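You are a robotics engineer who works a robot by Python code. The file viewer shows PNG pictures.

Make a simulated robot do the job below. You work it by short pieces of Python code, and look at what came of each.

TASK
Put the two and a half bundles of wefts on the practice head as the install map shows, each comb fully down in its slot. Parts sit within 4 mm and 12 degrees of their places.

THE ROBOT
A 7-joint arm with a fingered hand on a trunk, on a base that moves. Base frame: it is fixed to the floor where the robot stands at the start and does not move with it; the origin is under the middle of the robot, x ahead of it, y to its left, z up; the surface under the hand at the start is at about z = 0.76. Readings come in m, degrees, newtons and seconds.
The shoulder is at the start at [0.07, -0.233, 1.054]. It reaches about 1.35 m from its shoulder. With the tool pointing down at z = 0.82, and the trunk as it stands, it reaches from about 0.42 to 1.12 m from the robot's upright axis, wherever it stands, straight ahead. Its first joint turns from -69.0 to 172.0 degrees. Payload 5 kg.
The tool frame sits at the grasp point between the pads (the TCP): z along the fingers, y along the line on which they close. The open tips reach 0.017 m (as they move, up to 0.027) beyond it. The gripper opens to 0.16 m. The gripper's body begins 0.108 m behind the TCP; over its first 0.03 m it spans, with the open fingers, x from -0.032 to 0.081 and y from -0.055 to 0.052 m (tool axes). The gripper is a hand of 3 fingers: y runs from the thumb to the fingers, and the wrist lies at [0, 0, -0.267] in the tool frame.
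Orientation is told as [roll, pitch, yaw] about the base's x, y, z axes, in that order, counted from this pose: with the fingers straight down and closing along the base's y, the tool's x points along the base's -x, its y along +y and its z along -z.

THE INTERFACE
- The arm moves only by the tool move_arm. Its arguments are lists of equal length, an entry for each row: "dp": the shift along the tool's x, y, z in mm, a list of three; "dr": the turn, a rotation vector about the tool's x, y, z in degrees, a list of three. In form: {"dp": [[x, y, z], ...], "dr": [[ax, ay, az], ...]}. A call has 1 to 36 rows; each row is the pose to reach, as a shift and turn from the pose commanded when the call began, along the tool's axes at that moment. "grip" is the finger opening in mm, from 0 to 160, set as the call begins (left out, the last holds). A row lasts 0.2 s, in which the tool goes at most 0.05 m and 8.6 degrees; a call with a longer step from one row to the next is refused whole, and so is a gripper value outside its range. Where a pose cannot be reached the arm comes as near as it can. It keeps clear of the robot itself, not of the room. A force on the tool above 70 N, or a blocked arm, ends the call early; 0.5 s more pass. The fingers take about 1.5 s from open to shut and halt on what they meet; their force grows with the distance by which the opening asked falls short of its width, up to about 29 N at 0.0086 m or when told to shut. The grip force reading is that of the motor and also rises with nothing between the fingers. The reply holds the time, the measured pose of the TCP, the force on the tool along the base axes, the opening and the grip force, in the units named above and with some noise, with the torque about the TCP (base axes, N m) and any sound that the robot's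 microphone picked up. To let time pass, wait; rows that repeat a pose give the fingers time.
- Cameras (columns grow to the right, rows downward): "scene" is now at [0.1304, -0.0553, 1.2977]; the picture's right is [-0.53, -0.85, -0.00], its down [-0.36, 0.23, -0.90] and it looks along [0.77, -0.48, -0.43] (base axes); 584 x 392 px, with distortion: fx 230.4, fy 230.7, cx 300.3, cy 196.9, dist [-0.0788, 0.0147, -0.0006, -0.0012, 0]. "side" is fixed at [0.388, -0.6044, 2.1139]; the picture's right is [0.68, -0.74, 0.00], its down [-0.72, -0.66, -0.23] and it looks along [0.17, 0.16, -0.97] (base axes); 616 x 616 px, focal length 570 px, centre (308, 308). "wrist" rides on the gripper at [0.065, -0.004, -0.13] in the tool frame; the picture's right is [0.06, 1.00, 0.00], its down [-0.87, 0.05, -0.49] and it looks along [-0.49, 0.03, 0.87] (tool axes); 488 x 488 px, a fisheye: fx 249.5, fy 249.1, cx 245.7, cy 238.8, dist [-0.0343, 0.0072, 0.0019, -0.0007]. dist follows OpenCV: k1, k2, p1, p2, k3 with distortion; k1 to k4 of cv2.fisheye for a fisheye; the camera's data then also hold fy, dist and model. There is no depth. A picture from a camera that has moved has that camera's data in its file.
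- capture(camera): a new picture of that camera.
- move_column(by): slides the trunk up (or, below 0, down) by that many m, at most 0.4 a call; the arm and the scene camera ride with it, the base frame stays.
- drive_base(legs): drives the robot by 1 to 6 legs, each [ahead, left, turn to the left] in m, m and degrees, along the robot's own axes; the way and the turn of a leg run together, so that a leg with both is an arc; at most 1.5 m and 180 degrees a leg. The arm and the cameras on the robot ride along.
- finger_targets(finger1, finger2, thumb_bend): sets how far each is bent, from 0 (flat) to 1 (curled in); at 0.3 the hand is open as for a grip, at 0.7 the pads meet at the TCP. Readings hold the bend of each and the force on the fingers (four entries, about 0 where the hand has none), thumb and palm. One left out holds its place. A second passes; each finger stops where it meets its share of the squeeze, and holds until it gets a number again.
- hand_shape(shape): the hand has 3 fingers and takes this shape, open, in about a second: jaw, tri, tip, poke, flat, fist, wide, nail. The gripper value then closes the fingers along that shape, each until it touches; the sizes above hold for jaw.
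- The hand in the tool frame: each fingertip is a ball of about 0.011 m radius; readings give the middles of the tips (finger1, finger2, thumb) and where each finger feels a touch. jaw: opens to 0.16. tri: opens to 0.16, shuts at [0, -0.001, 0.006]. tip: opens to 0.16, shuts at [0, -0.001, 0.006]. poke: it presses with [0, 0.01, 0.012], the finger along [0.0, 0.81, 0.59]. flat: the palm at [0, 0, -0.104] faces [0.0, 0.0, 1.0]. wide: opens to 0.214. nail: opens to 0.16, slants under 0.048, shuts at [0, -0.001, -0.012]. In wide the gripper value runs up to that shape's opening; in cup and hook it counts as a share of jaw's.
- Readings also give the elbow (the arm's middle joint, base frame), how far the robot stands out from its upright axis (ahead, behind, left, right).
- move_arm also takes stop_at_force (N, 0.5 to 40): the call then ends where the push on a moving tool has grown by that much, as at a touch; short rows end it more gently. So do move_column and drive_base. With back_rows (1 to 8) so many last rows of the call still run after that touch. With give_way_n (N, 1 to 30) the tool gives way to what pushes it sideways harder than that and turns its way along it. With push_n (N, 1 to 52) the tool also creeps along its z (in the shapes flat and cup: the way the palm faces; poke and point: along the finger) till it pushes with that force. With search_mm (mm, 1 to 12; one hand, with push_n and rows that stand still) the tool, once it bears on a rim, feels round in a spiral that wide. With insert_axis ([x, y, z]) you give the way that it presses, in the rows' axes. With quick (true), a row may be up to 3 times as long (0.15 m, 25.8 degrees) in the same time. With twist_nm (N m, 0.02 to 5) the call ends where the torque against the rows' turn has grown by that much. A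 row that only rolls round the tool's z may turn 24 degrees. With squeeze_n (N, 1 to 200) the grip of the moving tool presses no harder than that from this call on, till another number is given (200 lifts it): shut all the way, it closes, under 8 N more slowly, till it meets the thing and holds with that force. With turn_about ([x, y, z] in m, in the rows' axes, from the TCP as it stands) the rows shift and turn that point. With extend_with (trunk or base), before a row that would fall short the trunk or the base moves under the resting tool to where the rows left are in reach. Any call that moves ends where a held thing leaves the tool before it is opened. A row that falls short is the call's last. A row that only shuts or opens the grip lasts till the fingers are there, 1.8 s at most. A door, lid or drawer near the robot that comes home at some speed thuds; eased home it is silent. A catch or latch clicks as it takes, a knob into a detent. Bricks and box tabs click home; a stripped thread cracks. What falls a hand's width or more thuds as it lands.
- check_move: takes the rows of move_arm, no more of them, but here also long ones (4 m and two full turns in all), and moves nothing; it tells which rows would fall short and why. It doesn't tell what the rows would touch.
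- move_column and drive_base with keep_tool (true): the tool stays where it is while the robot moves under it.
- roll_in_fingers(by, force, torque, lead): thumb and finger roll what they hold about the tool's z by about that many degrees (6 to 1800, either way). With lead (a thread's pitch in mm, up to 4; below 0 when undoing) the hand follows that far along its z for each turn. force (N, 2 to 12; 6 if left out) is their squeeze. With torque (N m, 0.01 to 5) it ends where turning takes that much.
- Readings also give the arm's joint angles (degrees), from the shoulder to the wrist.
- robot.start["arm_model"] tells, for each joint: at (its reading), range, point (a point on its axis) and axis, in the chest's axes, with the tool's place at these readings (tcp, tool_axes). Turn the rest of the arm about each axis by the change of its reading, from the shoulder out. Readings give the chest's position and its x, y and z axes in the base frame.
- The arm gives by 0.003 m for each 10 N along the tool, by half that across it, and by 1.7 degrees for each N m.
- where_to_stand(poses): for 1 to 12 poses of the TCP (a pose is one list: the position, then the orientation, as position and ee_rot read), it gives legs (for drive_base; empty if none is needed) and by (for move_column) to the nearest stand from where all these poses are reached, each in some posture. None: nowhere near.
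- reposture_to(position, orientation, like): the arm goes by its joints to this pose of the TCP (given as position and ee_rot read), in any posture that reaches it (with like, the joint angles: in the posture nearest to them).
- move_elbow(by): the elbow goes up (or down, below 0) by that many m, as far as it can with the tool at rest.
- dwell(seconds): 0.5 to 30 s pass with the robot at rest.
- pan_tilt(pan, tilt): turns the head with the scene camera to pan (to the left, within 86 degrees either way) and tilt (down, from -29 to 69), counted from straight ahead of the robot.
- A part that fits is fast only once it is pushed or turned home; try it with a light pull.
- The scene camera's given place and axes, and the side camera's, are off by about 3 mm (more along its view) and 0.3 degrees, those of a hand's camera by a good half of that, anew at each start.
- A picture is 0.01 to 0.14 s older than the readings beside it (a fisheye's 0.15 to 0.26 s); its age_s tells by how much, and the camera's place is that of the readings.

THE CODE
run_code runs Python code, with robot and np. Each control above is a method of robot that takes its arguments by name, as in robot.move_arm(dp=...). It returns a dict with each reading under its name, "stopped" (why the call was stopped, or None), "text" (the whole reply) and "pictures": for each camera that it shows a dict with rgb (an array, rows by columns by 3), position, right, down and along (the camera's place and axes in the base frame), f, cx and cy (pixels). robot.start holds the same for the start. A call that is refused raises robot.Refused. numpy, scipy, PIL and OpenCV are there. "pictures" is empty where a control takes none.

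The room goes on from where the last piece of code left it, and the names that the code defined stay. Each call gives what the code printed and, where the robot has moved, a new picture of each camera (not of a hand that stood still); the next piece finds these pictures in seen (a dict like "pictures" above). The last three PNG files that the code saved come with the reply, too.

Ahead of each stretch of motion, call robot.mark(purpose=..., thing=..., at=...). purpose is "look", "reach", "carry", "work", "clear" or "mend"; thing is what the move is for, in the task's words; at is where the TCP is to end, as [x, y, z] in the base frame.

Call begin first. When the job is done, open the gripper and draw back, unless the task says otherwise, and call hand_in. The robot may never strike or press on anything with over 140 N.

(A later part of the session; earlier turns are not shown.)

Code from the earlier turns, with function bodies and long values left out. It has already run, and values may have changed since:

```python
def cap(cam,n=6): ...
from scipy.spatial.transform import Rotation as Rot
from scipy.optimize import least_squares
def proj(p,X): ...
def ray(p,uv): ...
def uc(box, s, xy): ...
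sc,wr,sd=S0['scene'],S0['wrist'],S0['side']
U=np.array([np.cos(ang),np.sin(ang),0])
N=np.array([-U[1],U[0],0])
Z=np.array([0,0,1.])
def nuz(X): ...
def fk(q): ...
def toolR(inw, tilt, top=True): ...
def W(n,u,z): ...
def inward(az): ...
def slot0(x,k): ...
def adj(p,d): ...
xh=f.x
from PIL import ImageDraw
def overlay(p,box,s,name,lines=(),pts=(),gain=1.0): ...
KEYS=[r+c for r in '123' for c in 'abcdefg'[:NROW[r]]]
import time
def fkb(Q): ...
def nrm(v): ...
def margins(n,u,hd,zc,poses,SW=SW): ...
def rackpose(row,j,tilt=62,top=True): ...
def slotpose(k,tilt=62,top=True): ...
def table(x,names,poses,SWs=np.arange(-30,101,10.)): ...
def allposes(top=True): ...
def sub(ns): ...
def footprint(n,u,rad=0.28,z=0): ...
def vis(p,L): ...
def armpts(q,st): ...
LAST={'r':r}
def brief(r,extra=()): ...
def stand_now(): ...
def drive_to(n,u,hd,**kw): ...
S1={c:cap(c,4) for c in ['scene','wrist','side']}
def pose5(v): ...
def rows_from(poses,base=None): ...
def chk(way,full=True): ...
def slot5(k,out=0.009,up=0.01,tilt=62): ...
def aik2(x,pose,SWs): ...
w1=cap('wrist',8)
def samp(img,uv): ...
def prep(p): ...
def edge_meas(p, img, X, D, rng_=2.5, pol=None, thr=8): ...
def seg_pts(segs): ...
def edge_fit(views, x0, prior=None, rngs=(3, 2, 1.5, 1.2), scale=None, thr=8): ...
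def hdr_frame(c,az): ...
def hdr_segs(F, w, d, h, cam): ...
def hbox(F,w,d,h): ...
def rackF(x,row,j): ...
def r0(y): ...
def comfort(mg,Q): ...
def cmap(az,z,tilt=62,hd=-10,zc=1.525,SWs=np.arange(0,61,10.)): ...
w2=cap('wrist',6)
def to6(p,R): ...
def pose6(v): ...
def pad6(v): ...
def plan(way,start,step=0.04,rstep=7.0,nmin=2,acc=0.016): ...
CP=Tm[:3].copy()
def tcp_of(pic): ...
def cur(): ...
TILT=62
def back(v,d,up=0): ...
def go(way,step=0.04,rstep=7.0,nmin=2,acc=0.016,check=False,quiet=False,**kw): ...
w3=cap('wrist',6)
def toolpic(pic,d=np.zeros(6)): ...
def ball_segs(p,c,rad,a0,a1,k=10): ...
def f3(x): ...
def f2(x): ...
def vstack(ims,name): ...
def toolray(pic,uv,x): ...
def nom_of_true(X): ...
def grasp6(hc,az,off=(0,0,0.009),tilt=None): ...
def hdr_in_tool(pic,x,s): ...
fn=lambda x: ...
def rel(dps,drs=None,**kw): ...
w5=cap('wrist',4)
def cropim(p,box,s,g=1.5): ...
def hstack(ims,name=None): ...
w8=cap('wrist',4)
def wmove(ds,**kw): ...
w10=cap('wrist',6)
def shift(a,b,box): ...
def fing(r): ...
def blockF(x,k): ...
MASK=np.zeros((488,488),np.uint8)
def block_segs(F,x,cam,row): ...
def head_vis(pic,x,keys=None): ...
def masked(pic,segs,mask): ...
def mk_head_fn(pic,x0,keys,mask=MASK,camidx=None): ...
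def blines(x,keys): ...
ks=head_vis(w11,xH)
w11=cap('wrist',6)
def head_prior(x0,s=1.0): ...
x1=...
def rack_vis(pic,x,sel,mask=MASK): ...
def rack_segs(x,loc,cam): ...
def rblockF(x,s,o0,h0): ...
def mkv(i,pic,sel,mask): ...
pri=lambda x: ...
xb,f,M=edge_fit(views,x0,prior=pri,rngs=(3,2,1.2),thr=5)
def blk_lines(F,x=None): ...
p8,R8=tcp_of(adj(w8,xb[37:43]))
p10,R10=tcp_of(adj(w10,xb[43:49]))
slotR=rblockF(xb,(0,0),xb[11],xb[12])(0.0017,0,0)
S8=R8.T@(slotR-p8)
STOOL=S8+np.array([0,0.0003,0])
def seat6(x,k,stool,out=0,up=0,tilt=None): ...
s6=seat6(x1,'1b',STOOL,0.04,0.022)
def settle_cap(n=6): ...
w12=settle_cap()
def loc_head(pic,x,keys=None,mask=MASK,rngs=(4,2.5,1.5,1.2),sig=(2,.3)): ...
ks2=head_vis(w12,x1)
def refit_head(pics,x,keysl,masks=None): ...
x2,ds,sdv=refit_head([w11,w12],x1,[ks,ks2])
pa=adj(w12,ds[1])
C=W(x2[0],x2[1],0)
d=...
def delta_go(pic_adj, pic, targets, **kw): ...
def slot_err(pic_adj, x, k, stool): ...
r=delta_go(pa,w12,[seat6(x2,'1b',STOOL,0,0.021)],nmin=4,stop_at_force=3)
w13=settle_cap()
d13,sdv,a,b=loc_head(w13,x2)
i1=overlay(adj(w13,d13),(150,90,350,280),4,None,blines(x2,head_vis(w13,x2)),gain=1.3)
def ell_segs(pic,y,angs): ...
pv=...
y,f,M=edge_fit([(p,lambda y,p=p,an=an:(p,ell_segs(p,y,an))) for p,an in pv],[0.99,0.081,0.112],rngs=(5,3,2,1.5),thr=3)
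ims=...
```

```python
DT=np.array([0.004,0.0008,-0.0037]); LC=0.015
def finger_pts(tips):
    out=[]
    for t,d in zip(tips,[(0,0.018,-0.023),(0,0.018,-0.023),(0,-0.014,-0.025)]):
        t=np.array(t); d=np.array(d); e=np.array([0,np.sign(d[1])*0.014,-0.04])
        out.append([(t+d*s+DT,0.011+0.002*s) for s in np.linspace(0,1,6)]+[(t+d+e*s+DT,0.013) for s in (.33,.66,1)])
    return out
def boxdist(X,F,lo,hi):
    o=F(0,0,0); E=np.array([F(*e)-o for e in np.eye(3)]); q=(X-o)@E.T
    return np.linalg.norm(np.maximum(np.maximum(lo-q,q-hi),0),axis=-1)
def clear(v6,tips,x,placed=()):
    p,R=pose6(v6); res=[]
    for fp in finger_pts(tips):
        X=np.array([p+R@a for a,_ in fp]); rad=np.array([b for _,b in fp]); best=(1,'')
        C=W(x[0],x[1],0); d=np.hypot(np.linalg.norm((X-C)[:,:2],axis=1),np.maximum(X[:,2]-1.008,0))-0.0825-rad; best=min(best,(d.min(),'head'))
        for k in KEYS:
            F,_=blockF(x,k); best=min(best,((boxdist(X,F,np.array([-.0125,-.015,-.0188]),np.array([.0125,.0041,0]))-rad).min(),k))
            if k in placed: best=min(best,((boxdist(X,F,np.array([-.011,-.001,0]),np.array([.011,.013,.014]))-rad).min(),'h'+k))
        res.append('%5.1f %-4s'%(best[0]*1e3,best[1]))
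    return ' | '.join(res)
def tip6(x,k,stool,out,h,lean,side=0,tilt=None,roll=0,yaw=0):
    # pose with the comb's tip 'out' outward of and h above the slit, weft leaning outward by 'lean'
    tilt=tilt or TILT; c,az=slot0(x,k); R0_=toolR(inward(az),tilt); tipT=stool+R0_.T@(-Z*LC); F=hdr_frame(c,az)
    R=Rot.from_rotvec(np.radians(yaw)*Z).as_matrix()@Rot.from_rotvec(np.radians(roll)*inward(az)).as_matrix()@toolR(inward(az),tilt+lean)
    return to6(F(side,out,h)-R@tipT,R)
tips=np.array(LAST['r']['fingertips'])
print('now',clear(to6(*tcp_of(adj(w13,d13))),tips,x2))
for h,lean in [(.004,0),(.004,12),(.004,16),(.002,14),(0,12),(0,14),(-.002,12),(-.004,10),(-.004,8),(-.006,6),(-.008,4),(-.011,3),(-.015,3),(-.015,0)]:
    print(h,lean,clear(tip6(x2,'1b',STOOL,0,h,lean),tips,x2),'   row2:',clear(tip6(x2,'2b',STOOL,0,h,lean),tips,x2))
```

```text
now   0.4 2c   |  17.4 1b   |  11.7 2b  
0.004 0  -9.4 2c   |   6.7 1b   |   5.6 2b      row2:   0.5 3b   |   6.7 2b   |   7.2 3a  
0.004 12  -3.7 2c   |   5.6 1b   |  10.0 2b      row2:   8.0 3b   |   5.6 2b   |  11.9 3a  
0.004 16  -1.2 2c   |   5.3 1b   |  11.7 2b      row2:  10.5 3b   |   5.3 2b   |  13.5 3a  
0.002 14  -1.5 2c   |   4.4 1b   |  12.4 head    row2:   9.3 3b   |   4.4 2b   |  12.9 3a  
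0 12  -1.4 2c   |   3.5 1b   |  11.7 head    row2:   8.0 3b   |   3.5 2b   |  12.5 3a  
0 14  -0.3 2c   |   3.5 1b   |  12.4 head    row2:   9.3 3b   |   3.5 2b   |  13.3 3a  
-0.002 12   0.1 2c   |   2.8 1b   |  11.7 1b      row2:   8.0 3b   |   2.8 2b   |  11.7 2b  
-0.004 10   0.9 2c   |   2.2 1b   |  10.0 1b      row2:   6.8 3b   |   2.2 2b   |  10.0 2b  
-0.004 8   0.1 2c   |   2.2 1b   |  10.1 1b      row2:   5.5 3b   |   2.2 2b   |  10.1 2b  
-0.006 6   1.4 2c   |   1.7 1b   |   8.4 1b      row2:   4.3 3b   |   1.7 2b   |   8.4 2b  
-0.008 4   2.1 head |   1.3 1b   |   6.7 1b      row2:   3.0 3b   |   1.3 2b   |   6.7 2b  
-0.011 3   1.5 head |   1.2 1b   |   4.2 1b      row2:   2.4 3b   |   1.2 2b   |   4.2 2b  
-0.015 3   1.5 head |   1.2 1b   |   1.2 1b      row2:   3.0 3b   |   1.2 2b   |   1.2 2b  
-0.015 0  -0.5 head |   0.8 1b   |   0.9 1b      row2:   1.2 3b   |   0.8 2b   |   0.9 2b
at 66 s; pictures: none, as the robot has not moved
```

```python
def tip_err(pic_adj,x,k,stool,tilt=None):
    tilt=tilt or TILT; p,R=tcp_of(pic_adj); F,az=blockF(x,k); o=F(0,0,0); tipT=stool+toolR(inward(az),tilt).T@(-Z*LC); d=p+R@tipT-o
    v=to6(p,R); return np.r_[[1e3*d@(F(*e)-o) for e in np.eye(3)],v[3]-az,v[4]-tilt,v[5]].round(2)
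pa=adj(w13,d13); print(tip_err(pa,x2,'1b',STOOL))
way=[tip6(x2,'1b',STOOL,0.009,0.0055,9,roll=-1.5),tip6(x2,'1b',STOOL,0,0.004,19,roll=-3)]
for v in plan(way,to6(*tcp_of(pa)),nmin=5): print(clear(v,tips,x2))
for h,lean in [(0,16),(-.0025,13),(-.0045,10),(-.007,6.5),(-.01,4),(-.015,2)]: print(h,lean,clear(tip6(x2,'1b',STOOL,0,h,lean,roll=-3),tips,x2))
r=delta_go(pa,w13,way,nmin=5); fing(r)
w14=settle_cap(); d14,sdv,a,b=loc_head(w14,x2); print(d14,sdv,a,b); print(tip_err(adj(w14,d14),x2,'1b',STOOL))
i1=overlay(adj(w14,d14),(150,90,350,280),3.2,None,blines(x2,head_vis(w14,x2)),gain=1.3); hstack([i1,cropim(w14,(215,190,285,265),8,1.6)],'a.png')
```

```text
[-0.78 12.52  7.03 -0.1   0.2   0.09]
  0.7 2c   |  17.1 1b   |  11.9 2b  
  1.2 2c   |  16.2 1b   |  12.5 2b  
  2.1 2c   |  14.6 1b   |  13.5 2b  
  2.7 2c   |  12.0 1b   |  14.3 2b  
  1.6 2c   |   8.6 1b   |  14.1 2b  
  0.8 2c   |   6.3 1b   |  13.9 2b  
  0.4 2c   |   5.4 1b   |  13.9 2b  
0 16   0.4 2c   |   3.7 1b   |  12.6 1b  
-0.0025 13   0.4 2c   |   2.8 1b   |  10.7 1b  
-0.0045 10   0.7 2c   |   2.2 1b   |   9.2 1b  
-0.007 6.5   1.7 2c   |   1.5 1b   |   7.2 1b  
-0.01 4   1.9 head |   1.1 1b   |   4.7 1b  
-0.015 2   0.6 head |   0.8 1b   |   1.1 1b  
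t 67.8 nuz [0.7508 0.5714 1.0021] F [-3.7, 10.1, -1.1] w 0.0118 ff 9.7 q [24.4, 47.1, -18.5, 50.1, 30.9, -38.8, 143.0] stop stopped in row 6: the arm was blocked (forearm on something outside); the commanded pose is now the measured one
    {'finger forces': [12.4, 8.0, 0.0, 0.0, 12.4, 0.1], 'fingertips': [[0.0151, 0.0138, 0.0062], [-0.0154, 0.0202, 0.0068], [-0.0001, -0.0164, 0.0041]]}
[ 1.5343  1.6913 -0.2482  0.0128  0.7461  0.1551] 0.7224717310783164 17 45
[ 2.25  1.98 25.4  -0.14 13.88 -1.8 ]
at 69 s; hardest press of base, trunk or arm so far: 68 N; pictures: scene, wrist, side, a.png
```

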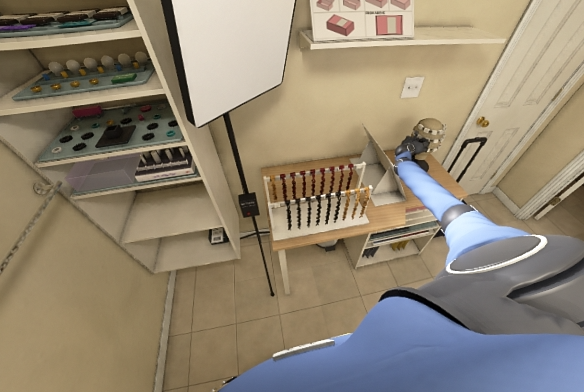

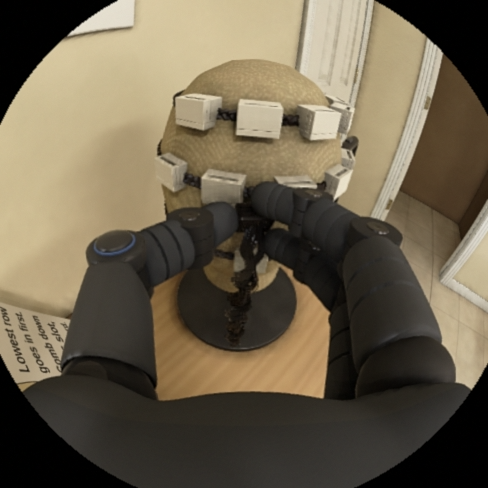

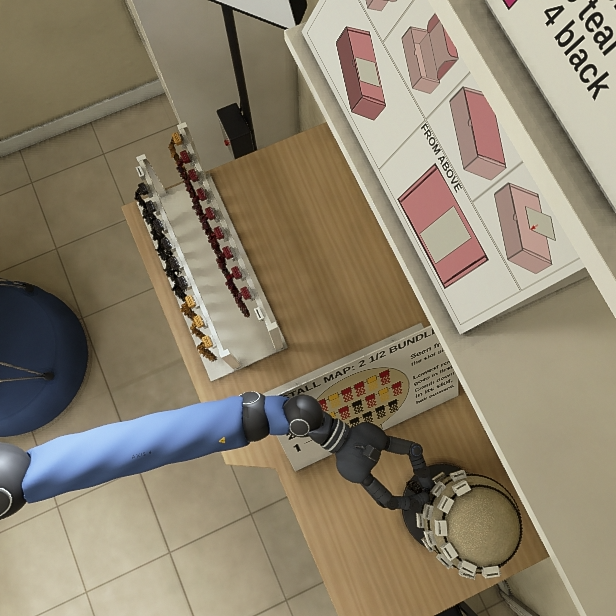

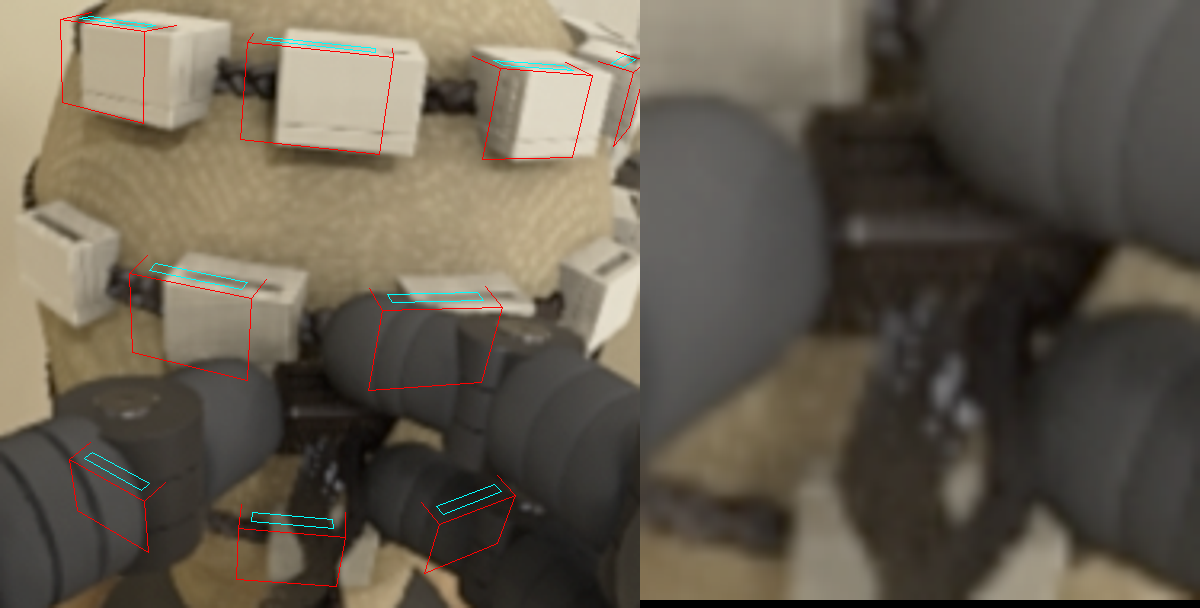

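```python
v=to6(*cur()); print(v); az=v[3]; o=nuz(-inward(az))
robot.mark(purpose="mend",thing="first black weft, wrist off the map stand",at=[float(x) for x in W(*(v[:3]+o*0.035))])
way=[np.r_[v[:3]+o*0.012+[0,0,0.002],az,v[4]-4,v[5]*.7],np.r_[v[:3]+o*0.035+[0,0,-0.004],az,62,0]]
r=go(way,nmin=6); fing(r); print(r['text'][-200:])
w15=settle_cap(); sd15=cap('side',4)
a=S1['side']['rgb'].astype(float); b=sd15['rgb'].astype(float)
print('map shift',shift(S1['side'],sd15,(380,325,445,385)),'head',shift(S1['side'],sd15,(470,470,530,580)),'rack',shift(S1['side'],sd15,(190,280,290,385)))
```

```text
[  0.7518   0.5704   1.003  -54.8535  76.0474  -1.0487]
t 71.0 nuz [0.7322 0.5428 0.9957] F [0.5, -0.7, -0.4] w 0.0119 ff 5.0 q [18.5, 47.6, -5.6, 62.7, 16.0, -52.8, 144.3] stop None
   rows 6 err [ 0.9  0.5 -3.5 -0.1 -0.  -0.2]
    {'finger forces': [0.1, 1.5, 0.0, 0.1, 3.9, 0.0], 'fingertips': [[0.0155, 0.0114, 0.005], [-0.0154, 0.0202, 0.0068], [-0.0001, -0.0164, 0.0041]]}
0.3856, 1.5226]
chest axes: [[0.9843, -0.1763, -0.0032], [0.1764, 0.9843, 0.0063], [0.002, -0.0068, 1.0]]
head pan, tilt: [-24.9, 48.0]
hardest press of base, trunk or arm so far: 68 N
stops so far: 1
map shift (array([-0.39, -1.21]), 0.584) head (array([1.32, 2.75]), 0.931) rack (array([ 0.01, -0.01]), 0.987)
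at 73 s; hardest press of base, trunk or arm so far: 68 N; pictures: scene, wrist, side
```

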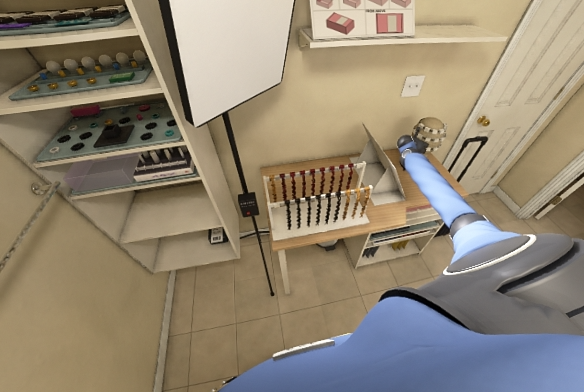

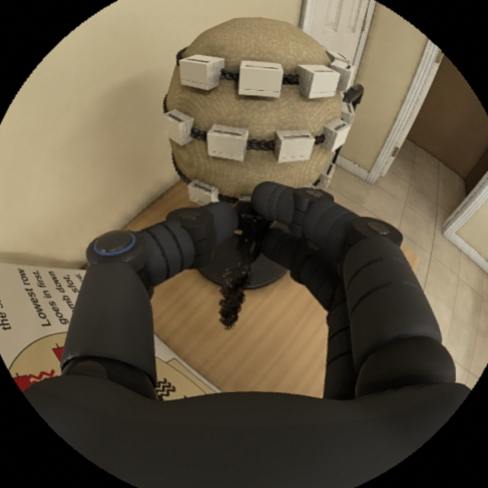

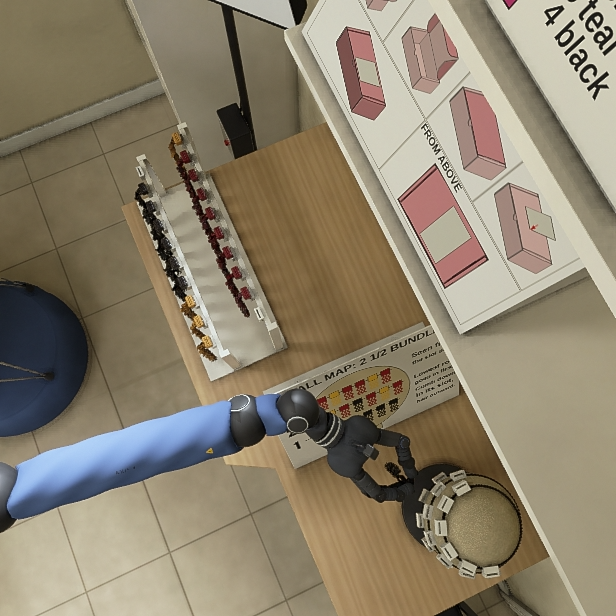

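```python
print({k:r.get(k) for k in ['touch','bend','width']})
w15=cap('wrist',10)
hstack([cropim(w12,(210,175,300,275),7,2.4),cropim(w15,(210,175,300,275),7,2.4)],'a.png')
hstack([cropim(S1['side'],(250,310,540,590),2.3,1),cropim(sd15,(250,310,540,590),2.3,1)],'b.png')
```

```text
{'touch': [None, [-0.0109, 0.014, 0.0129], [-0.0018, -0.0067, 0.0084]], 'bend': [0.7, 0.65, 0.67], 'width': 0.0119}
at 74 s; hardest press of base, trunk or arm so far: 68 N; pictures: a.png, b.png
```

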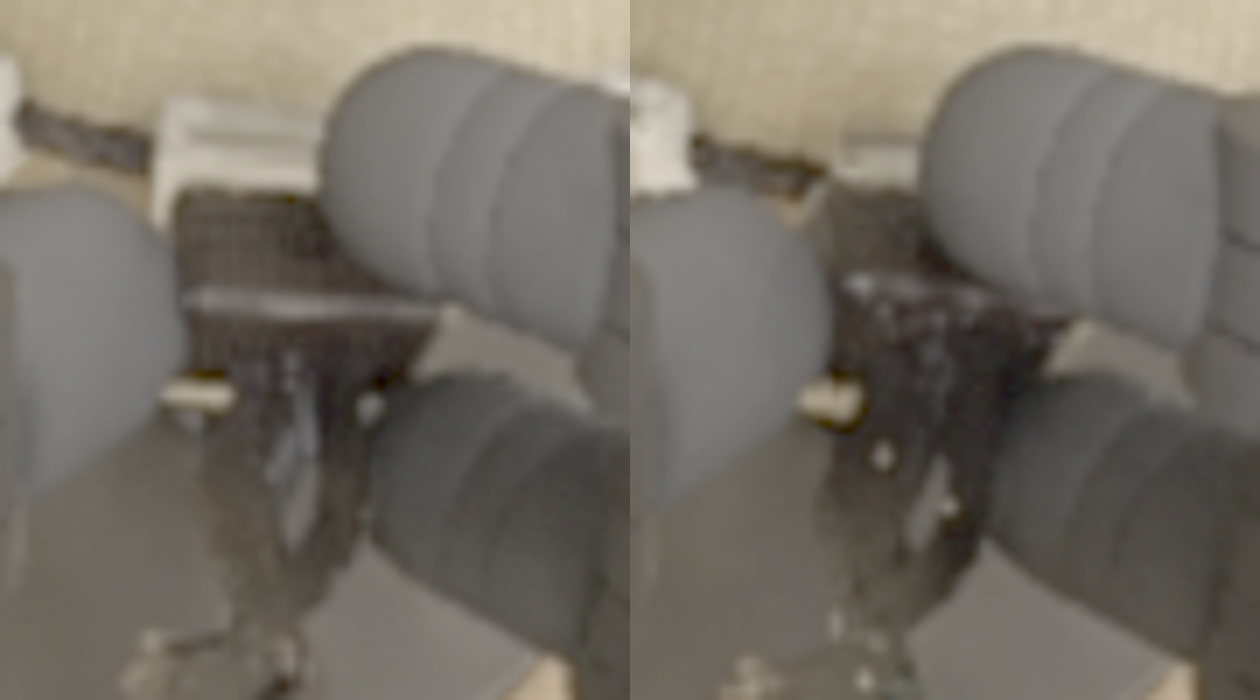

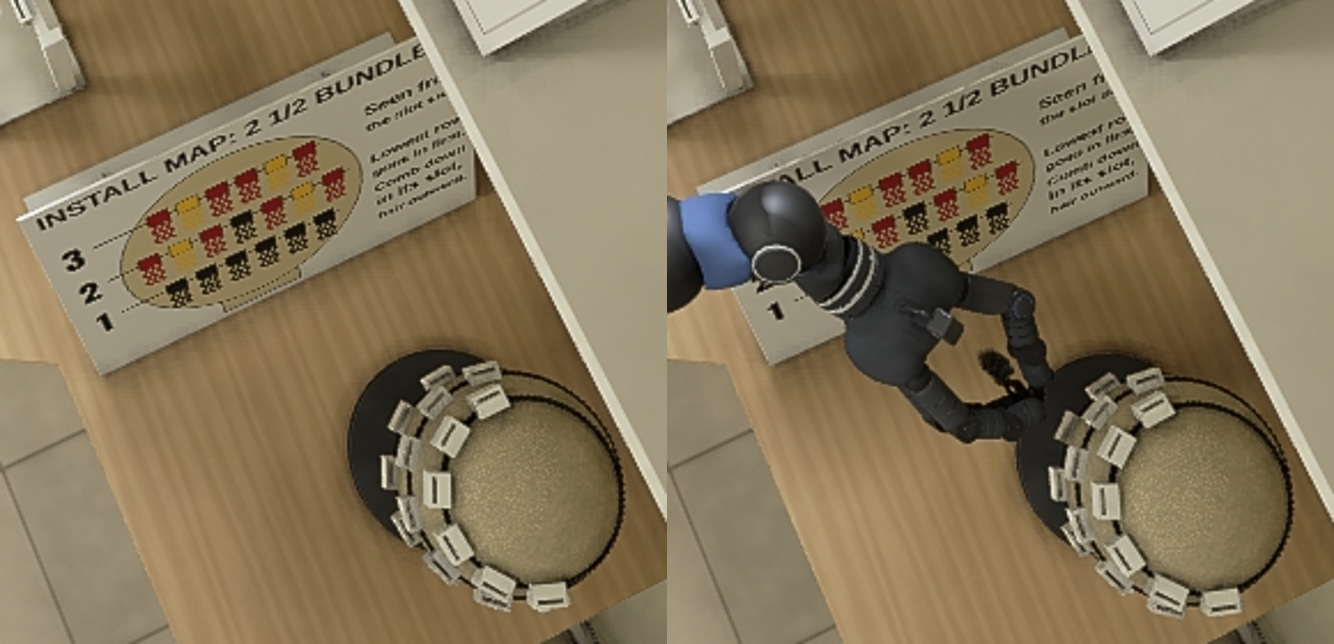

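```python
r=robot.finger_targets(finger1=0.3); LAST['r']=r; brief(r,['touch','bend']); fing(r)
w16=settle_cap(10)
hstack([cropim(w15,(215,185,285,255),9,2.4),cropim(w16,(215,185,285,255),9,2.4)],'a.png')
```

```text
t 74.8 nuz [0.7324 0.5429 0.9953] F [-0.8, -0.2, -0.6] w 0.0376 ff 3.0 q [18.5, 47.6, -5.6, 62.7, 16.0, -52.7, 144.3] stop None ('touch', [None, [-0.0108, 0.0145, 0.0141], [-0.0031, -0.0072, 0.0079]]) ('bend', [0.58, 0.65, 0.67])
    {'finger forces': [0.0, 2.5, 0.1, 0.0, 3.7, 0.0], 'fingertips': [[0.0147, 0.0336, 0.0103], [-0.0148, 0.0188, 0.0071], [-0.0001, -0.0164, 0.0041]]}
at 76 s; hardest press of base, trunk or arm so far: 68 N; pictures: scene, wrist, side, a.png
```

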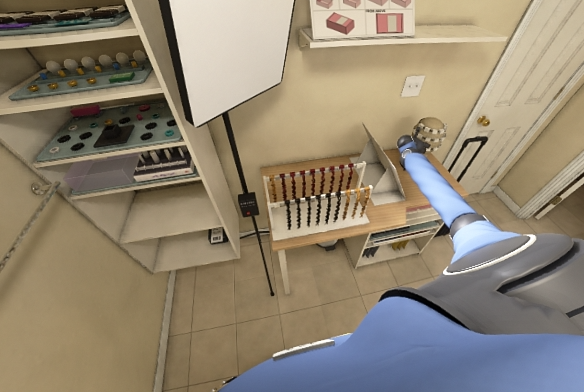

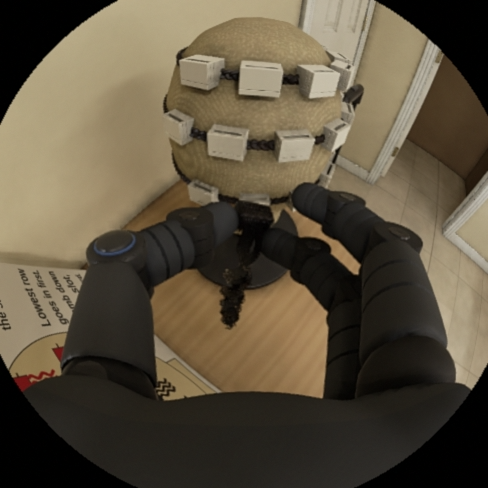

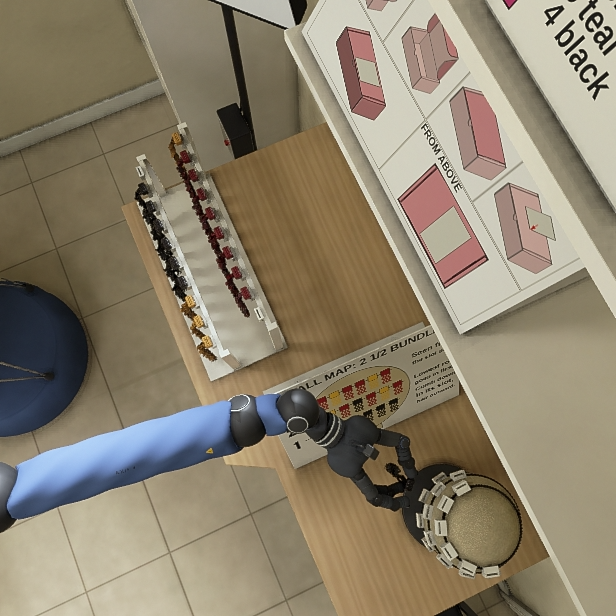

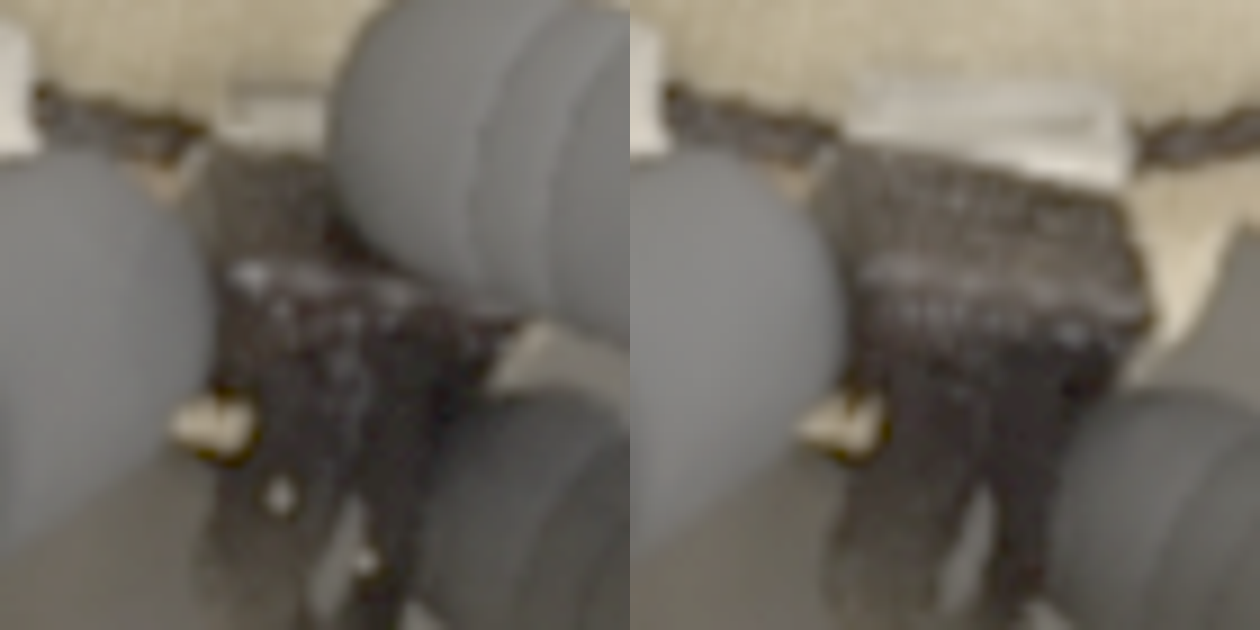

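```python
from scipy.spatial import ConvexHull
SG=np.array([[a,b,c] for a in(-1,1) for b in(-1,1) for c in(-1,1)],float)
def hull_pts(pic,c,E,dims,angs=None,n=60):
    # outline of a rounded box (centre c, axes rows E = right,out,up): image points and outward normals
    w,d,h,rho=dims; P=proj(pic,c+(SG*(np.array([w,d,h])/2-rho))@E); rp=rho*pic['f']/np.linalg.norm(c-pic['position'])
    return P,rp
def hull_sd(P,rp,uv):
    Hh=ConvexHull(P); V=P[Hh.vertices]; A=V; B=np.roll(V,-1,0); e=B-A
    t=np.clip(((uv[:,None]-A)*e).sum(2)/(e*e).sum(1),0,1); dd=np.linalg.norm(uv[:,None]-(A+t[...,None]*e),axis=2).min(1)
    ins=(uv@Hh.equations[:,:2].T+Hh.equations[:,2]).max(1)<0
    return np.where(ins,-dd,dd)-rp
def hull_samples(P,rp,step=1.2):
    V=P[ConvexHull(P).vertices]; B=np.roll(V,-1,0); out=[]; 
    ns=nrm(np.c_[(B-V)[:,1],-(B-V)[:,0]])
    for i in range(len(V)):
        a0=np.arctan2(*ns[i-1][::-1]); da=(np.arctan2(*ns[i][::-1])-a0)%(2*np.pi); k=max(1,int(da*rp/step))
        for f in (np.arange(k)+.5)/k: n=np.array([np.cos(a0+f*da),np.sin(a0+f*da)]); out.append(np.r_[V[i]+rp*n,n])
        k=int(np.linalg.norm(B[i]-V[i])/step)
        for f in (np.arange(k)+.5)/max(k,1): out.append(np.r_[V[i]+f*(B[i]-V[i])+rp*ns[i],ns[i]])
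    return np.array(out)
def meas2d(img,S,rg,thr,dark=True):
    uv,n=S[:,:2],S[:,2:]; s=np.arange(-rg-0.5,rg+0.51,0.125); pr=samp(img,uv[:,None]+n[:,None]*s[None,:,None])
    g=pr[:,8:]-pr[:,:-8]; ss=s[4:-4]; m=g.mean(2) if dark else np.linalg.norm(g,axis=2)/1.7
    j=m.argmax(1); ok=(j>0)&(j<len(ss)-1)&(m.max(1)>thr); return uv+n*ss[j][:,None],ok
def hull_fit(items,x0,prior,rngs=(2.5,1.5,1.2)):
    # items: (img, fn(x)->(P,rp), keep(S,P)->bool, thr, dark)
    x=np.array(x0,float)
    for rg in rngs:
        Ms=[]
        for img,fn,keep,thr,dark in items:
            P,rp=fn(x); S=hull_samples(P,rp); S=S[keep(S,P)]; uv,ok=meas2d(img,S,rg,thr,dark); Ms.append(uv[ok])
        f=least_squares(lambda x:np.concatenate([hull_sd(*it[1](x),m)/0.35 for it,m in zip(items,Ms) if len(m)]+[prior(x)]),x,loss='soft_l1',x_scale='jac'); x=f.x
    return x,f,Ms
ER=np.array([U,-N,Z])
def nohair(S,P):
    c=P.mean(0); wd=np.ptp(P[:,0]); return ~((S[:,3]>0.3)&(np.abs(S[:,0]-c[0]-0*wd)<0.42*wd))
items=[]; x0=[0.0222,0.0135,0.014,0.002]; cl=[]
for i,(pic,ss) in enumerate([(w1,[(0,0),(0,1),(0,2),(1,1),(1,2),(1,3)]),(w2,[(0,0),(0,1),(1,1),(1,2)]),(w3,[(0,0),(1,1),(1,2),(1,3)]),(w5,[(0,0),(1,1),(1,2),(1,3)])]):
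    img=prep(pic); pa_=adj(pic,xb[13+6*i:19+6*i])
    for s in ss:
        j=len(cl); c0=rackF(xb,*s)(0,0,-0.0066); cl.append(c0)
        items.append((img,lambda x,j=j,pa_=pa_,c0=c0:hull_pts(pa_,c0+x[4+3*j:7+3*j]*1e-3,ER,x[:4]),nohair,10,True))
xd,f,Ms=hull_fit(items,np.r_[x0,np.zeros(3*len(cl))],lambda x:np.r_[x[4:]/0.7,(x[3]-0.002)/0.002],rngs=(2,1.2)); DIMS=xd[:4]; print(DIMS,np.std(f.fun))
```

```text
[0.0231 0.0136 0.0139 0.0024] 0.6119320485460312
at 76 s; hardest press of base, trunk or arm so far: 68 N; pictures: none, as the robot has not moved
```

```python
def E_tool(tilt,ang):
    # header axes (rows right,out,up) in the tool frame; ang = roll (clockwise), lean (top outward), yaw (deg)
    R0_=toolR(N,tilt); M=Rot.from_rotvec(np.radians(ang[0]*N+ang[1]*U+ang[2]*Z)).as_matrix()
    return (ER@M.T)@R0_
print('lean check',Rot.from_rotvec(0.1*U).apply(Z)@-N,'roll check',Rot.from_rotvec(0.1*N).apply(Z)@U)
HC0=np.array([4.1,2.0,5.5])*1e-3; VD=nrm(HC0-CP)
def inhand(pic,c0,ang0,sang,keep,sdepth=1.0,thr=3,dark=True,tilt=62):
    tp=toolpic(pic); img=prep(pic)
    fn=lambda x:hull_pts(tp,x[:3]*1e-3,E_tool(tilt,x[3:]),DIMS)
    x0=np.r_[c0*1e3,ang0]
    x,f,Ms=hull_fit([(img,fn,keep,thr,dark)],x0,lambda x:np.r_[(x[:3]-x0[:3])@VD/sdepth,(x[:3]-x0[:3])/5,(x[3:]-ang0)/sang],rngs=(3,2,1.2))
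    return x,np.std(f.fun),Ms[0]
def show_hand(pic,x,pts,box=(215,185,285,255),s=8,g=2.2,tilt=62):
    tp=toolpic(pic); E=E_tool(tilt,x[3:]); c=x[:3]*1e-3; F=lambda a,o,h:c+np.array([a,o,h+0.0063])@E
    im=overlay(tp,box,s,None,[(a,b,(255,0,0)) for a,b in hbox(F,0.0217,0.0122,0.0126)],gain=g); d=ImageDraw.Draw(im)
    for q in (pts+.5-np.array(box[:2]))*s: d.ellipse([q[0]-1.5,q[1]-1.5,q[0]+1.5,q[1]+1.5],fill=(0,255,0))
    return im
w16=cap('wrist',12)
def keep16(S,P):
    u,v=S[:,0],S[:,1]; return (v<208)&(u<245)|((u>=245)&(v<226)&(S[:,3]<0.75))|((S[:,3]>0.7)&(u<241.5))
xi16,sv,pts=inhand(w16,HC0+[0,0.003,0],np.array([12,-6.5,0.]),np.array([6,2.5,6]),keep16); print(xi16,sv)
i2=show_hand(w16,xi16,pts)
def keep12(S,P):
    u,v=S[:,0],S[:,1]; return ((v<208)&(u<253))|((u>=262)&(v>220)&(v<227))|((S[:,3]>0.7)&(u<241.5))
xi12,sv,pts=inhand(w12,HC0+[0,0.0015,0],np.array([3,0,0.]),np.array([6,2,6]),keep12); print(xi12,sv)
i1=show_hand(w12,xi12,pts)
xi5,sv,pts=inhand(w5,HC0+[-0.003,0,0.004],np.array([0,0,0.]),np.array([6,6,6]),nohair); print(xi5,sv)
hstack([i1,i2],'a.png')
for bx in [(222,268,252,290),(222,290,250,322)]: print('hair',shift(w12,w16,bx))
# relocate the head
def loc_head2(pic,x,mask=MASK,keys=None,init=((0,0),)):
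    best=None
    for dn,du in init:
        y=x.copy(); y[0]+=dn; y[1]+=du
        d,sv,a,b=loc_head(pic,y,keys,mask,sig=(4,1.0))
        sc_=a/b-sv*0.5
        if best is None or sc_>best[0]: best=(sc_,y,d,sv,a,b)
    return best[1:]
def absorb(pic,x,d):
    # turn a camera correction into a shift and turn of the head
    Rm=Rot.from_rotvec(np.radians(d[3:])).as_matrix(); y=x.copy(); C=W(x[0],x[1],1.0)
    C2=pic['position']+Rm.T@(C-pic['position']-d[:3]*1e-3); y[:2]=nuz(C2)[:2]; y[2]-=d[5]; return y
y,d,sv,a,b=loc_head2(w16,x2,init=[(0,0.006),(0.003,0.006),(0,0.003),(-0.003,0.006)]); x3=absorb(w16,y,d); print(d,sv,a,b,x3[:3])
d16,sv,a,b=loc_head(w16,x3); print(d16,sv,a,b)
overlay(adj(w16,d16),(150,40,370,230),3.5,'b.png',blines(x3,head_vis(w16,x3)))
```

```text
lean check 0.09983341664682817 roll check 0.09983341664682817
[ 2.5606  4.3027  8.8683 25.1087 -6.3016 13.7128] 0.9677464849130901
[ 4.2115  3.8909  5.8928 10.8989 -0.7877  8.2218] 0.6763591679883441
[0.7967 1.81   9.6738 1.8606 1.9134 1.3985] 0.5236512810366767
hair (array([-3.69,  0.39]), 0.756)
hair (array([-4.7,  6.1]), 0.971)
[ 8.8076 -0.744  -1.0049  0.0814 -0.0876 -2.649 ] 0.5438645738687623 91 95 [ 0.8115  0.6611 -7.0947]
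[-0.1197 -0.1232 -1.0085  0.0742 -0.0749 -0.0168] 0.4246362401140314 91 95
at 76 s; hardest press of base, trunk or arm so far: 68 N; pictures: a.png, b.png
```

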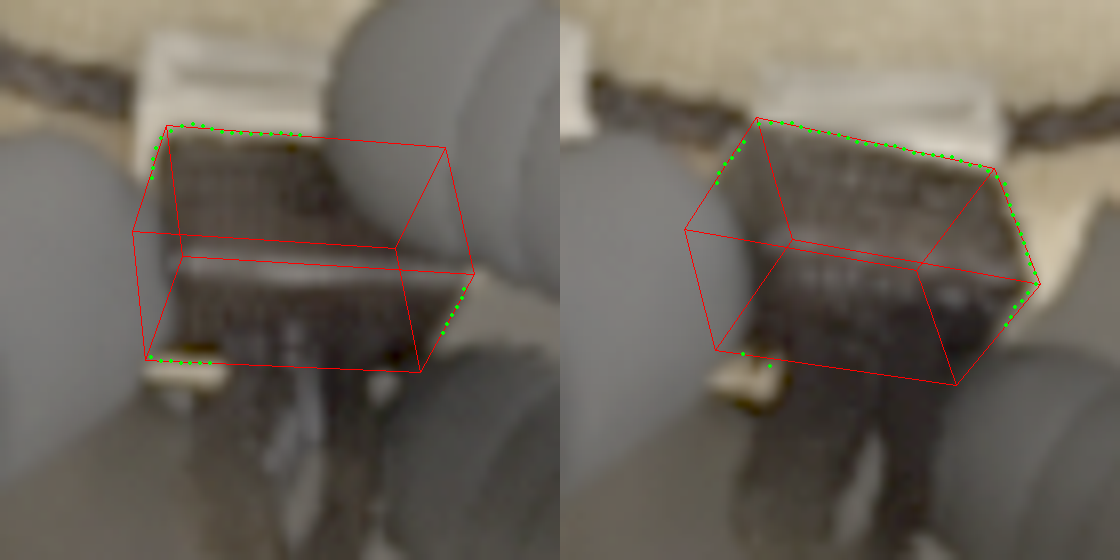

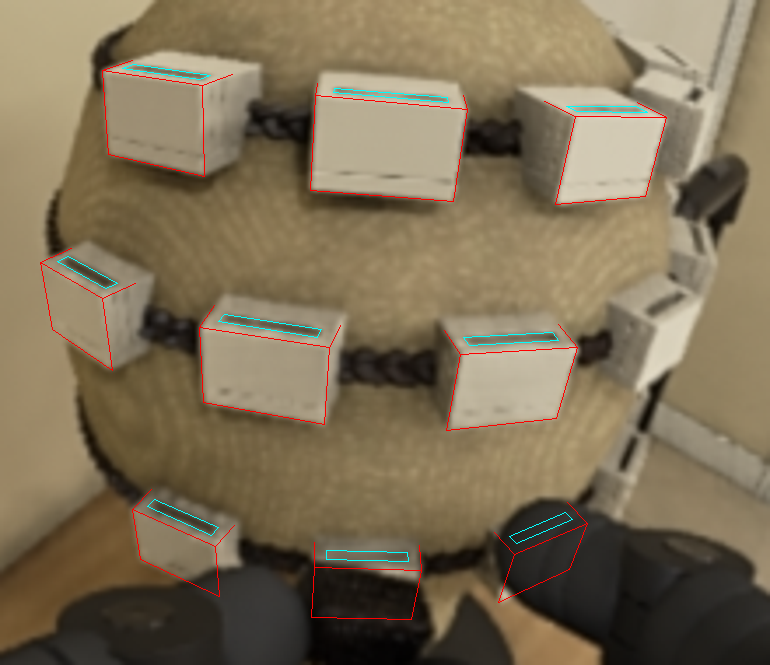

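```python
O0=0.0059; H0=0.0070   # slit lies O0 behind and H0 below the header's centre
def comb_pts(x,tilt=62,L=None):
    L=L or LC; E=E_tool(tilt,x[3:]); c=x[:3]*1e-3
    return [c+np.array([a,-O0,h])@E for a,h in [(-.0085,-H0),(-.0085,-H0-L),(.0085,-H0-L),(.0085,-H0)]]
q=comb_pts(xi16); i1=overlay(toolpic(w16),(215,185,285,255),8,None,[(q[i],q[i+1],(0,255,255)) for i in range(3)],gain=2.2)
hstack([i1,cropim(cap('side',8),(375,450,435,520),8,2.0)],'a.png')
MAPE=[W(0.53,0.296,1.032),W(0.96,0.296,1.032),W(0.96,0.448,0.77),W(0.53,0.448,0.77)]
def mapdist(X):
    a=nuz(np.atleast_2d(X)); dn=np.maximum(np.maximum(0.53-a[:,0],a[:,0]-0.96),0)
    A=np.array([0.296,1.032]); B=np.array([0.448,0.77]); t=np.clip((a[:,1:]-A)@(B-A)/((B-A)@(B-A)),0,1)
    return np.hypot(dn,np.linalg.norm(a[:,1:]-(A+t[:,None]*(B-A)),axis=1))
def chest_now():
    r=LAST['r']; return np.array(r['chest position']),np.array(r['chest axes']).T
def arm_line(q,chest=None):
    o,Rb=chest or chest_now(); p,R,pts,_=fk(q); P=pts@Rb.T+o; p=Rb@p+o
    seg=lambda a,b,n:[a+(b-a)*s for s in np.linspace(0,1,n)]
    return np.array(seg(P[3],P[4],10)+seg(P[4],P[5],3)+seg(P[5],P[5]+(p-P[5])*0.6,5))
qc=np.array([24.4,47.1,-18.5,50.1,30.9,-38.8,143.0]); MAPE_old=None
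print('at the bump',mapdist(arm_line(qc)).round(3)); print('now',mapdist(arm_line(np.array(LAST['r']['joint angles']))).round(3))
```

```text
at the bump [0.436 0.389 0.342 0.294 0.247 0.201 0.154 0.108 0.064 0.031 0.031 0.05  0.07  0.07  0.093 0.115 0.138 0.161]
now [0.465 0.418 0.372 0.326 0.281 0.236 0.192 0.151 0.115 0.09  0.09  0.097 0.107 0.107 0.11  0.122 0.138 0.154]
at 76 s; hardest press of base, trunk or arm so far: 68 N; pictures: a.png
```

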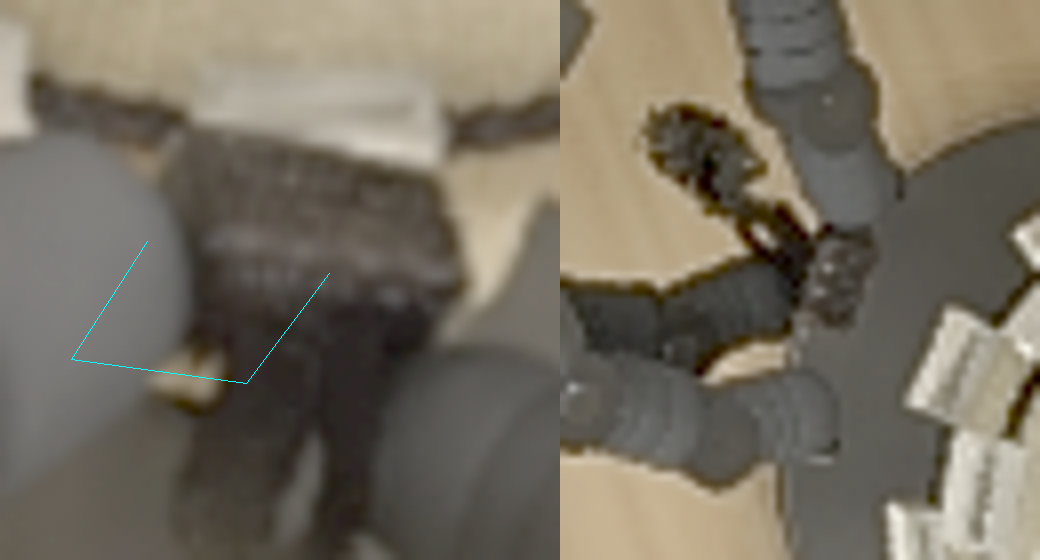

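```python
def weft6(x,k,xi,side,out,h,roll=0,lean=0,yaw=0,tilt=62):
    F,az=blockF(x,k); inw=inward(az); rt=np.cross(inw,Z); Es=np.array([rt,-inw,Z])
    Ew=Es@Rot.from_rotvec(np.radians(roll*inw+lean*rt+yaw*Z)).as_matrix().T
    Et=E_tool(tilt,xi[3:]); R=Ew.T@Et; q=comb_pts(xi,tilt); tipT=(q[1]+q[2])/2
    return to6(F(side,out,h)-R@tipT,R)
def weft_err(pic_adj,x,k,xi,tilt=62):
    p,R=tcp_of(pic_adj); F,az=blockF(x,k); o=F(0,0,0); inw=inward(az); rt=np.cross(inw,Z); Es=np.array([rt,-inw,Z])
    q=comb_pts(xi,tilt); d=Es@(p+R@(q[1]+q[2])/2-o); Ew=E_tool(tilt,xi[3:])@R.T; rv=np.degrees(Rot.from_matrix(Ew.T@Es).as_rotvec())
    return np.r_[d*1e3,rv@inw,rv@rt,rv[2]].round(1)
def map_clear(v6s,sws=np.arange(10,91,10.)):
    st=stand_now(); Q,mg,_,_=margins(*st,[pose6(v) for v in v6s],sws); ch=chest_now()
    for v,Qi,mi in zip(v6s,Q,mg): print(np.round(v,3),'map',np.array([mapdist(arm_line(q,ch)).min() for q in Qi]).round(2),'m',mi.min(1).round())
XI=np.array([2.6,4.3,8.6,23,-6.5,13.])
tips=np.array(LAST['r']['fingertips']); tp=tips.copy(); tp[0]=[0.015,0.09,0.006]
cand=[weft6(x3,'1c',XI,-0.002,o,h,ro) for o,h,ro in [(0.035,0.008,15),(0,0.005,15),(0,-0.004,12),(0,-0.009,5),(0,-0.015,3)]]
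for v in cand: print(clear(v,tips,x3),'  parked:',clear(v,tp,x3)[:11])
map_clear(cand)
robot.mark(purpose="carry",thing="first black weft",at=[float(x) for x in W(*cand[-1][:3])])
v0=to6(*cur()); mid=(v0+cand[0])/2; mid[:3]+=nuz(-inward(-40))*0.008
r=go([mid,cand[0]],check=True,step=0.02,acc=0.008); fing(r); print(mapdist(arm_line(np.array(r['joint angles']))).min())
w17=settle_cap(10); hstack([cropim(w16,(215,185,285,255),7,2.2),cropim(w17,(215,185,285,255),7,2.2)],'a.png')
```

```text
32.4 2d   |  43.8 1c   |  30.3 2c     parked:  68.9 2d   
 -1.4 2d   |  13.1 1c   |   5.0 2c     parked:  38.1 2e   
 -0.8 2d   |   7.8 1c   |   5.7 head   parked:  36.6 2e   
 -1.2 2d   |   6.1 1c   |   3.6 1c     parked:  33.2 2e   
  2.4 2d   |   4.6 1c   |   0.2 1c     parked:  32.4 2e   
[  0.685   0.607   0.989 -39.19   67.865  -8.025] map [0.16 0.16 0.16 0.17 0.17 0.17 0.17 0.17 0.17] m [42. 42. 42. 42. 42. 34. 25. 15.  5.]
[  0.717   0.62    0.986 -39.19   67.865  -8.025] map [0.15 0.15 0.16 0.17 0.17 0.17 0.18 0.18 0.18] m [34. 34. 34. 34. 34. 33. 23. 14.  4.]
[  0.718   0.619   0.977 -40.327  68.775 -11.102] map [0.14 0.14 0.15 0.15 0.16 0.16 0.16 0.17 0.17] m [33. 33. 33. 33. 33. 33. 27. 17.  7.]
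[  0.718   0.616   0.972 -42.74   71.108 -18.129] map [0.11 0.12 0.12 0.13 0.13 0.14 0.14 0.15 0.15] m [32. 32. 32. 31. 31. 31. 31. 25. 15.]
[  0.719   0.616   0.966 -43.366  71.823 -20.099] map [0.11 0.11 0.11 0.12 0.13 0.13 0.13 0.14 0.14] m [31. 31. 30. 30. 30. 30. 30. 28. 18.]
t 77.4 nuz [0.6846 0.6042 0.9889] F [0.1, 0.3, 0.4] w 0.0407 ff 2.5 q [2.5, 54.6, 1.8, 65.7, 5.7, -31.6, 144.6] stop None
   rows 8 err [ 0.5 -2.1 -0.5  0.2  0.   0.1]
    {'finger forces': [0.0, 1.4, 0.1, 0.0, 3.5, 0.1], 'fingertips': [[0.0147, 0.0378, 0.0104], [-0.0148, 0.0188, 0.0071], [-0.0001, -0.0164, 0.0041]]}
0.16739396430993395
at 78 s; hardest press of base, trunk or arm so far: 68 N; pictures: scene, wrist, side, a.png
```

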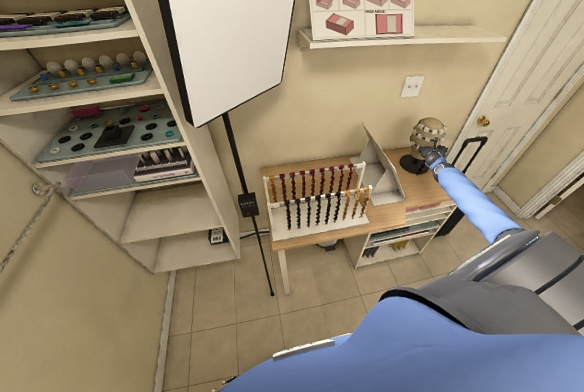

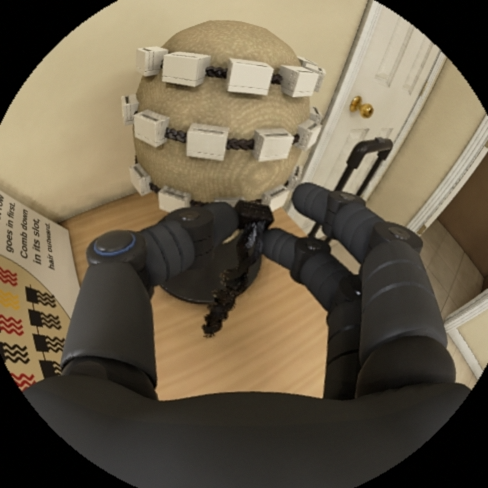

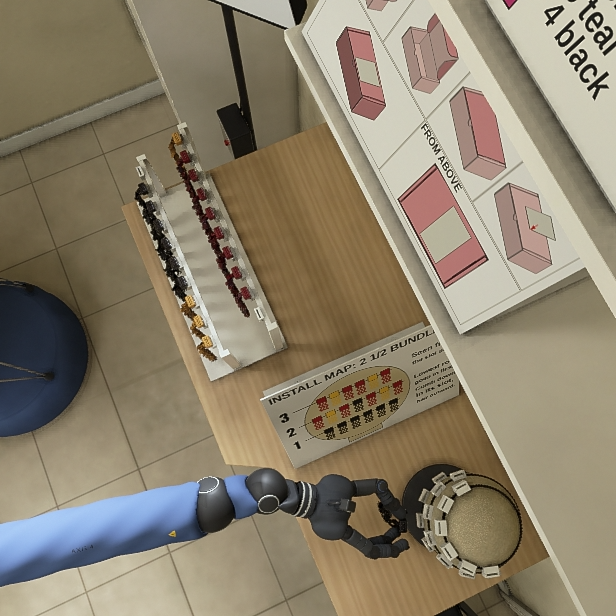

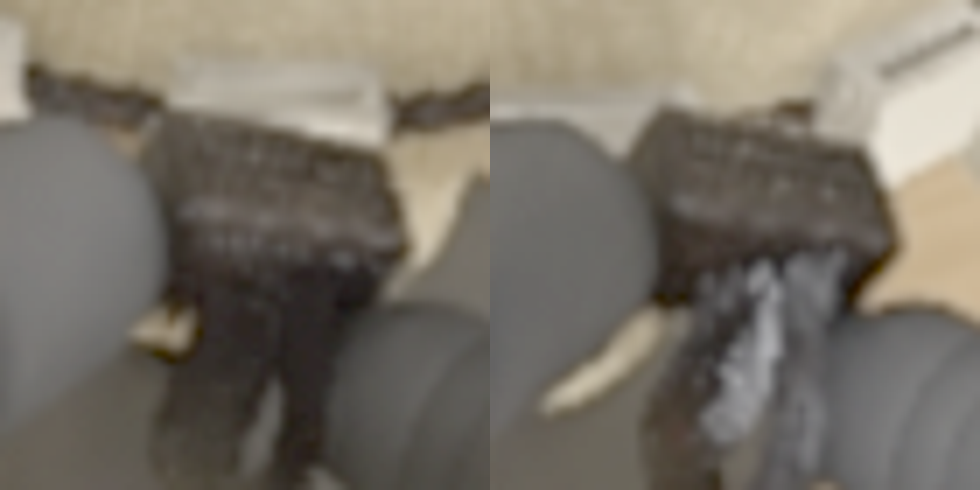

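```python
r=robot.finger_targets(finger1=0.3); LAST['r']=r; brief(r,['touch','bend']); fing(r)
w18=settle_cap(12)
def keep18(S,P):
    u,v=S[:,0],S[:,1]; return (v<208.5)&(u<245)|((u>=245)&(v<229)&(S[:,3]<0.75))|((S[:,3]>0.7)&(u<242.5)&(u>238))
xi18,sv,pts=inhand(w18,XI[:3]*1e-3,np.array([20,-5,10.]),np.array([10,4,10]),keep18); print(xi18,sv)
xi18b,sv,_=inhand(w18,XI[:3]*1e-3,np.array([20,0,10.]),np.array([20,20,20]),keep18,sdepth=3); print(xi18b,sv)
d18,sv,a,b=loc_head(w18,x3); print(d18,sv,a,b); print(weft_err(adj(w18,d18),x3,'1c',xi18))
tips=np.array(r['fingertips'])
for v in cand: print(clear(v,tips,x3))
hstack([show_hand(w18,xi18,pts),overlay(adj(w18,d18),(120,40,330,230),3,None,blines(x3,head_vis(w18,x3)))],'a.png')
```

```text
t 78.7 nuz [0.6835 0.6053 0.9898] F [0.2, -0.3, 0.3] w 0.0609 ff 2.6 q [2.4, 54.6, 1.9, 65.8, 5.7, -31.7, 144.7] stop None ('touch', [None, [-0.0109, 0.0149, 0.0133], [-0.0034, -0.0074, 0.0078]]) ('bend', [0.46, 0.65, 0.67])
    {'finger forces': [0.0, 1.5, 0.0, 0.1, 3.5, 0.0], 'fingertips': [[0.0154, 0.0584, 0.0108], [-0.0148, 0.0188, 0.0071], [-0.0001, -0.0164, 0.0041]]}
[ 2.4414  4.0116  9.5627 24.7621 -4.1783 12.2762] 0.7308274740509891
[ 2.3589  4.0299  9.7721 24.4037 -4.3885 12.0535] 0.802085273183252
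[-0.1494 -0.4204 -0.7299  0.0082  0.1556 -0.0391] 0.48312010352839635 90 91
[-3.4 33.8  7.  16.5  2.5 -0.4]
 44.0 2d   |  43.8 1c   |  30.3 2c  
 14.5 2d   |  13.1 1c   |   5.0 2c  
 12.7 2d   |   7.8 1c   |   5.7 head
  8.7 2d   |   6.1 1c   |   3.6 1c  
  7.9 2d   |   4.6 1c   |   0.2 1c
at 79 s; hardest press of base, trunk or arm so far: 68 N; pictures: scene, wrist, side, a.png
```

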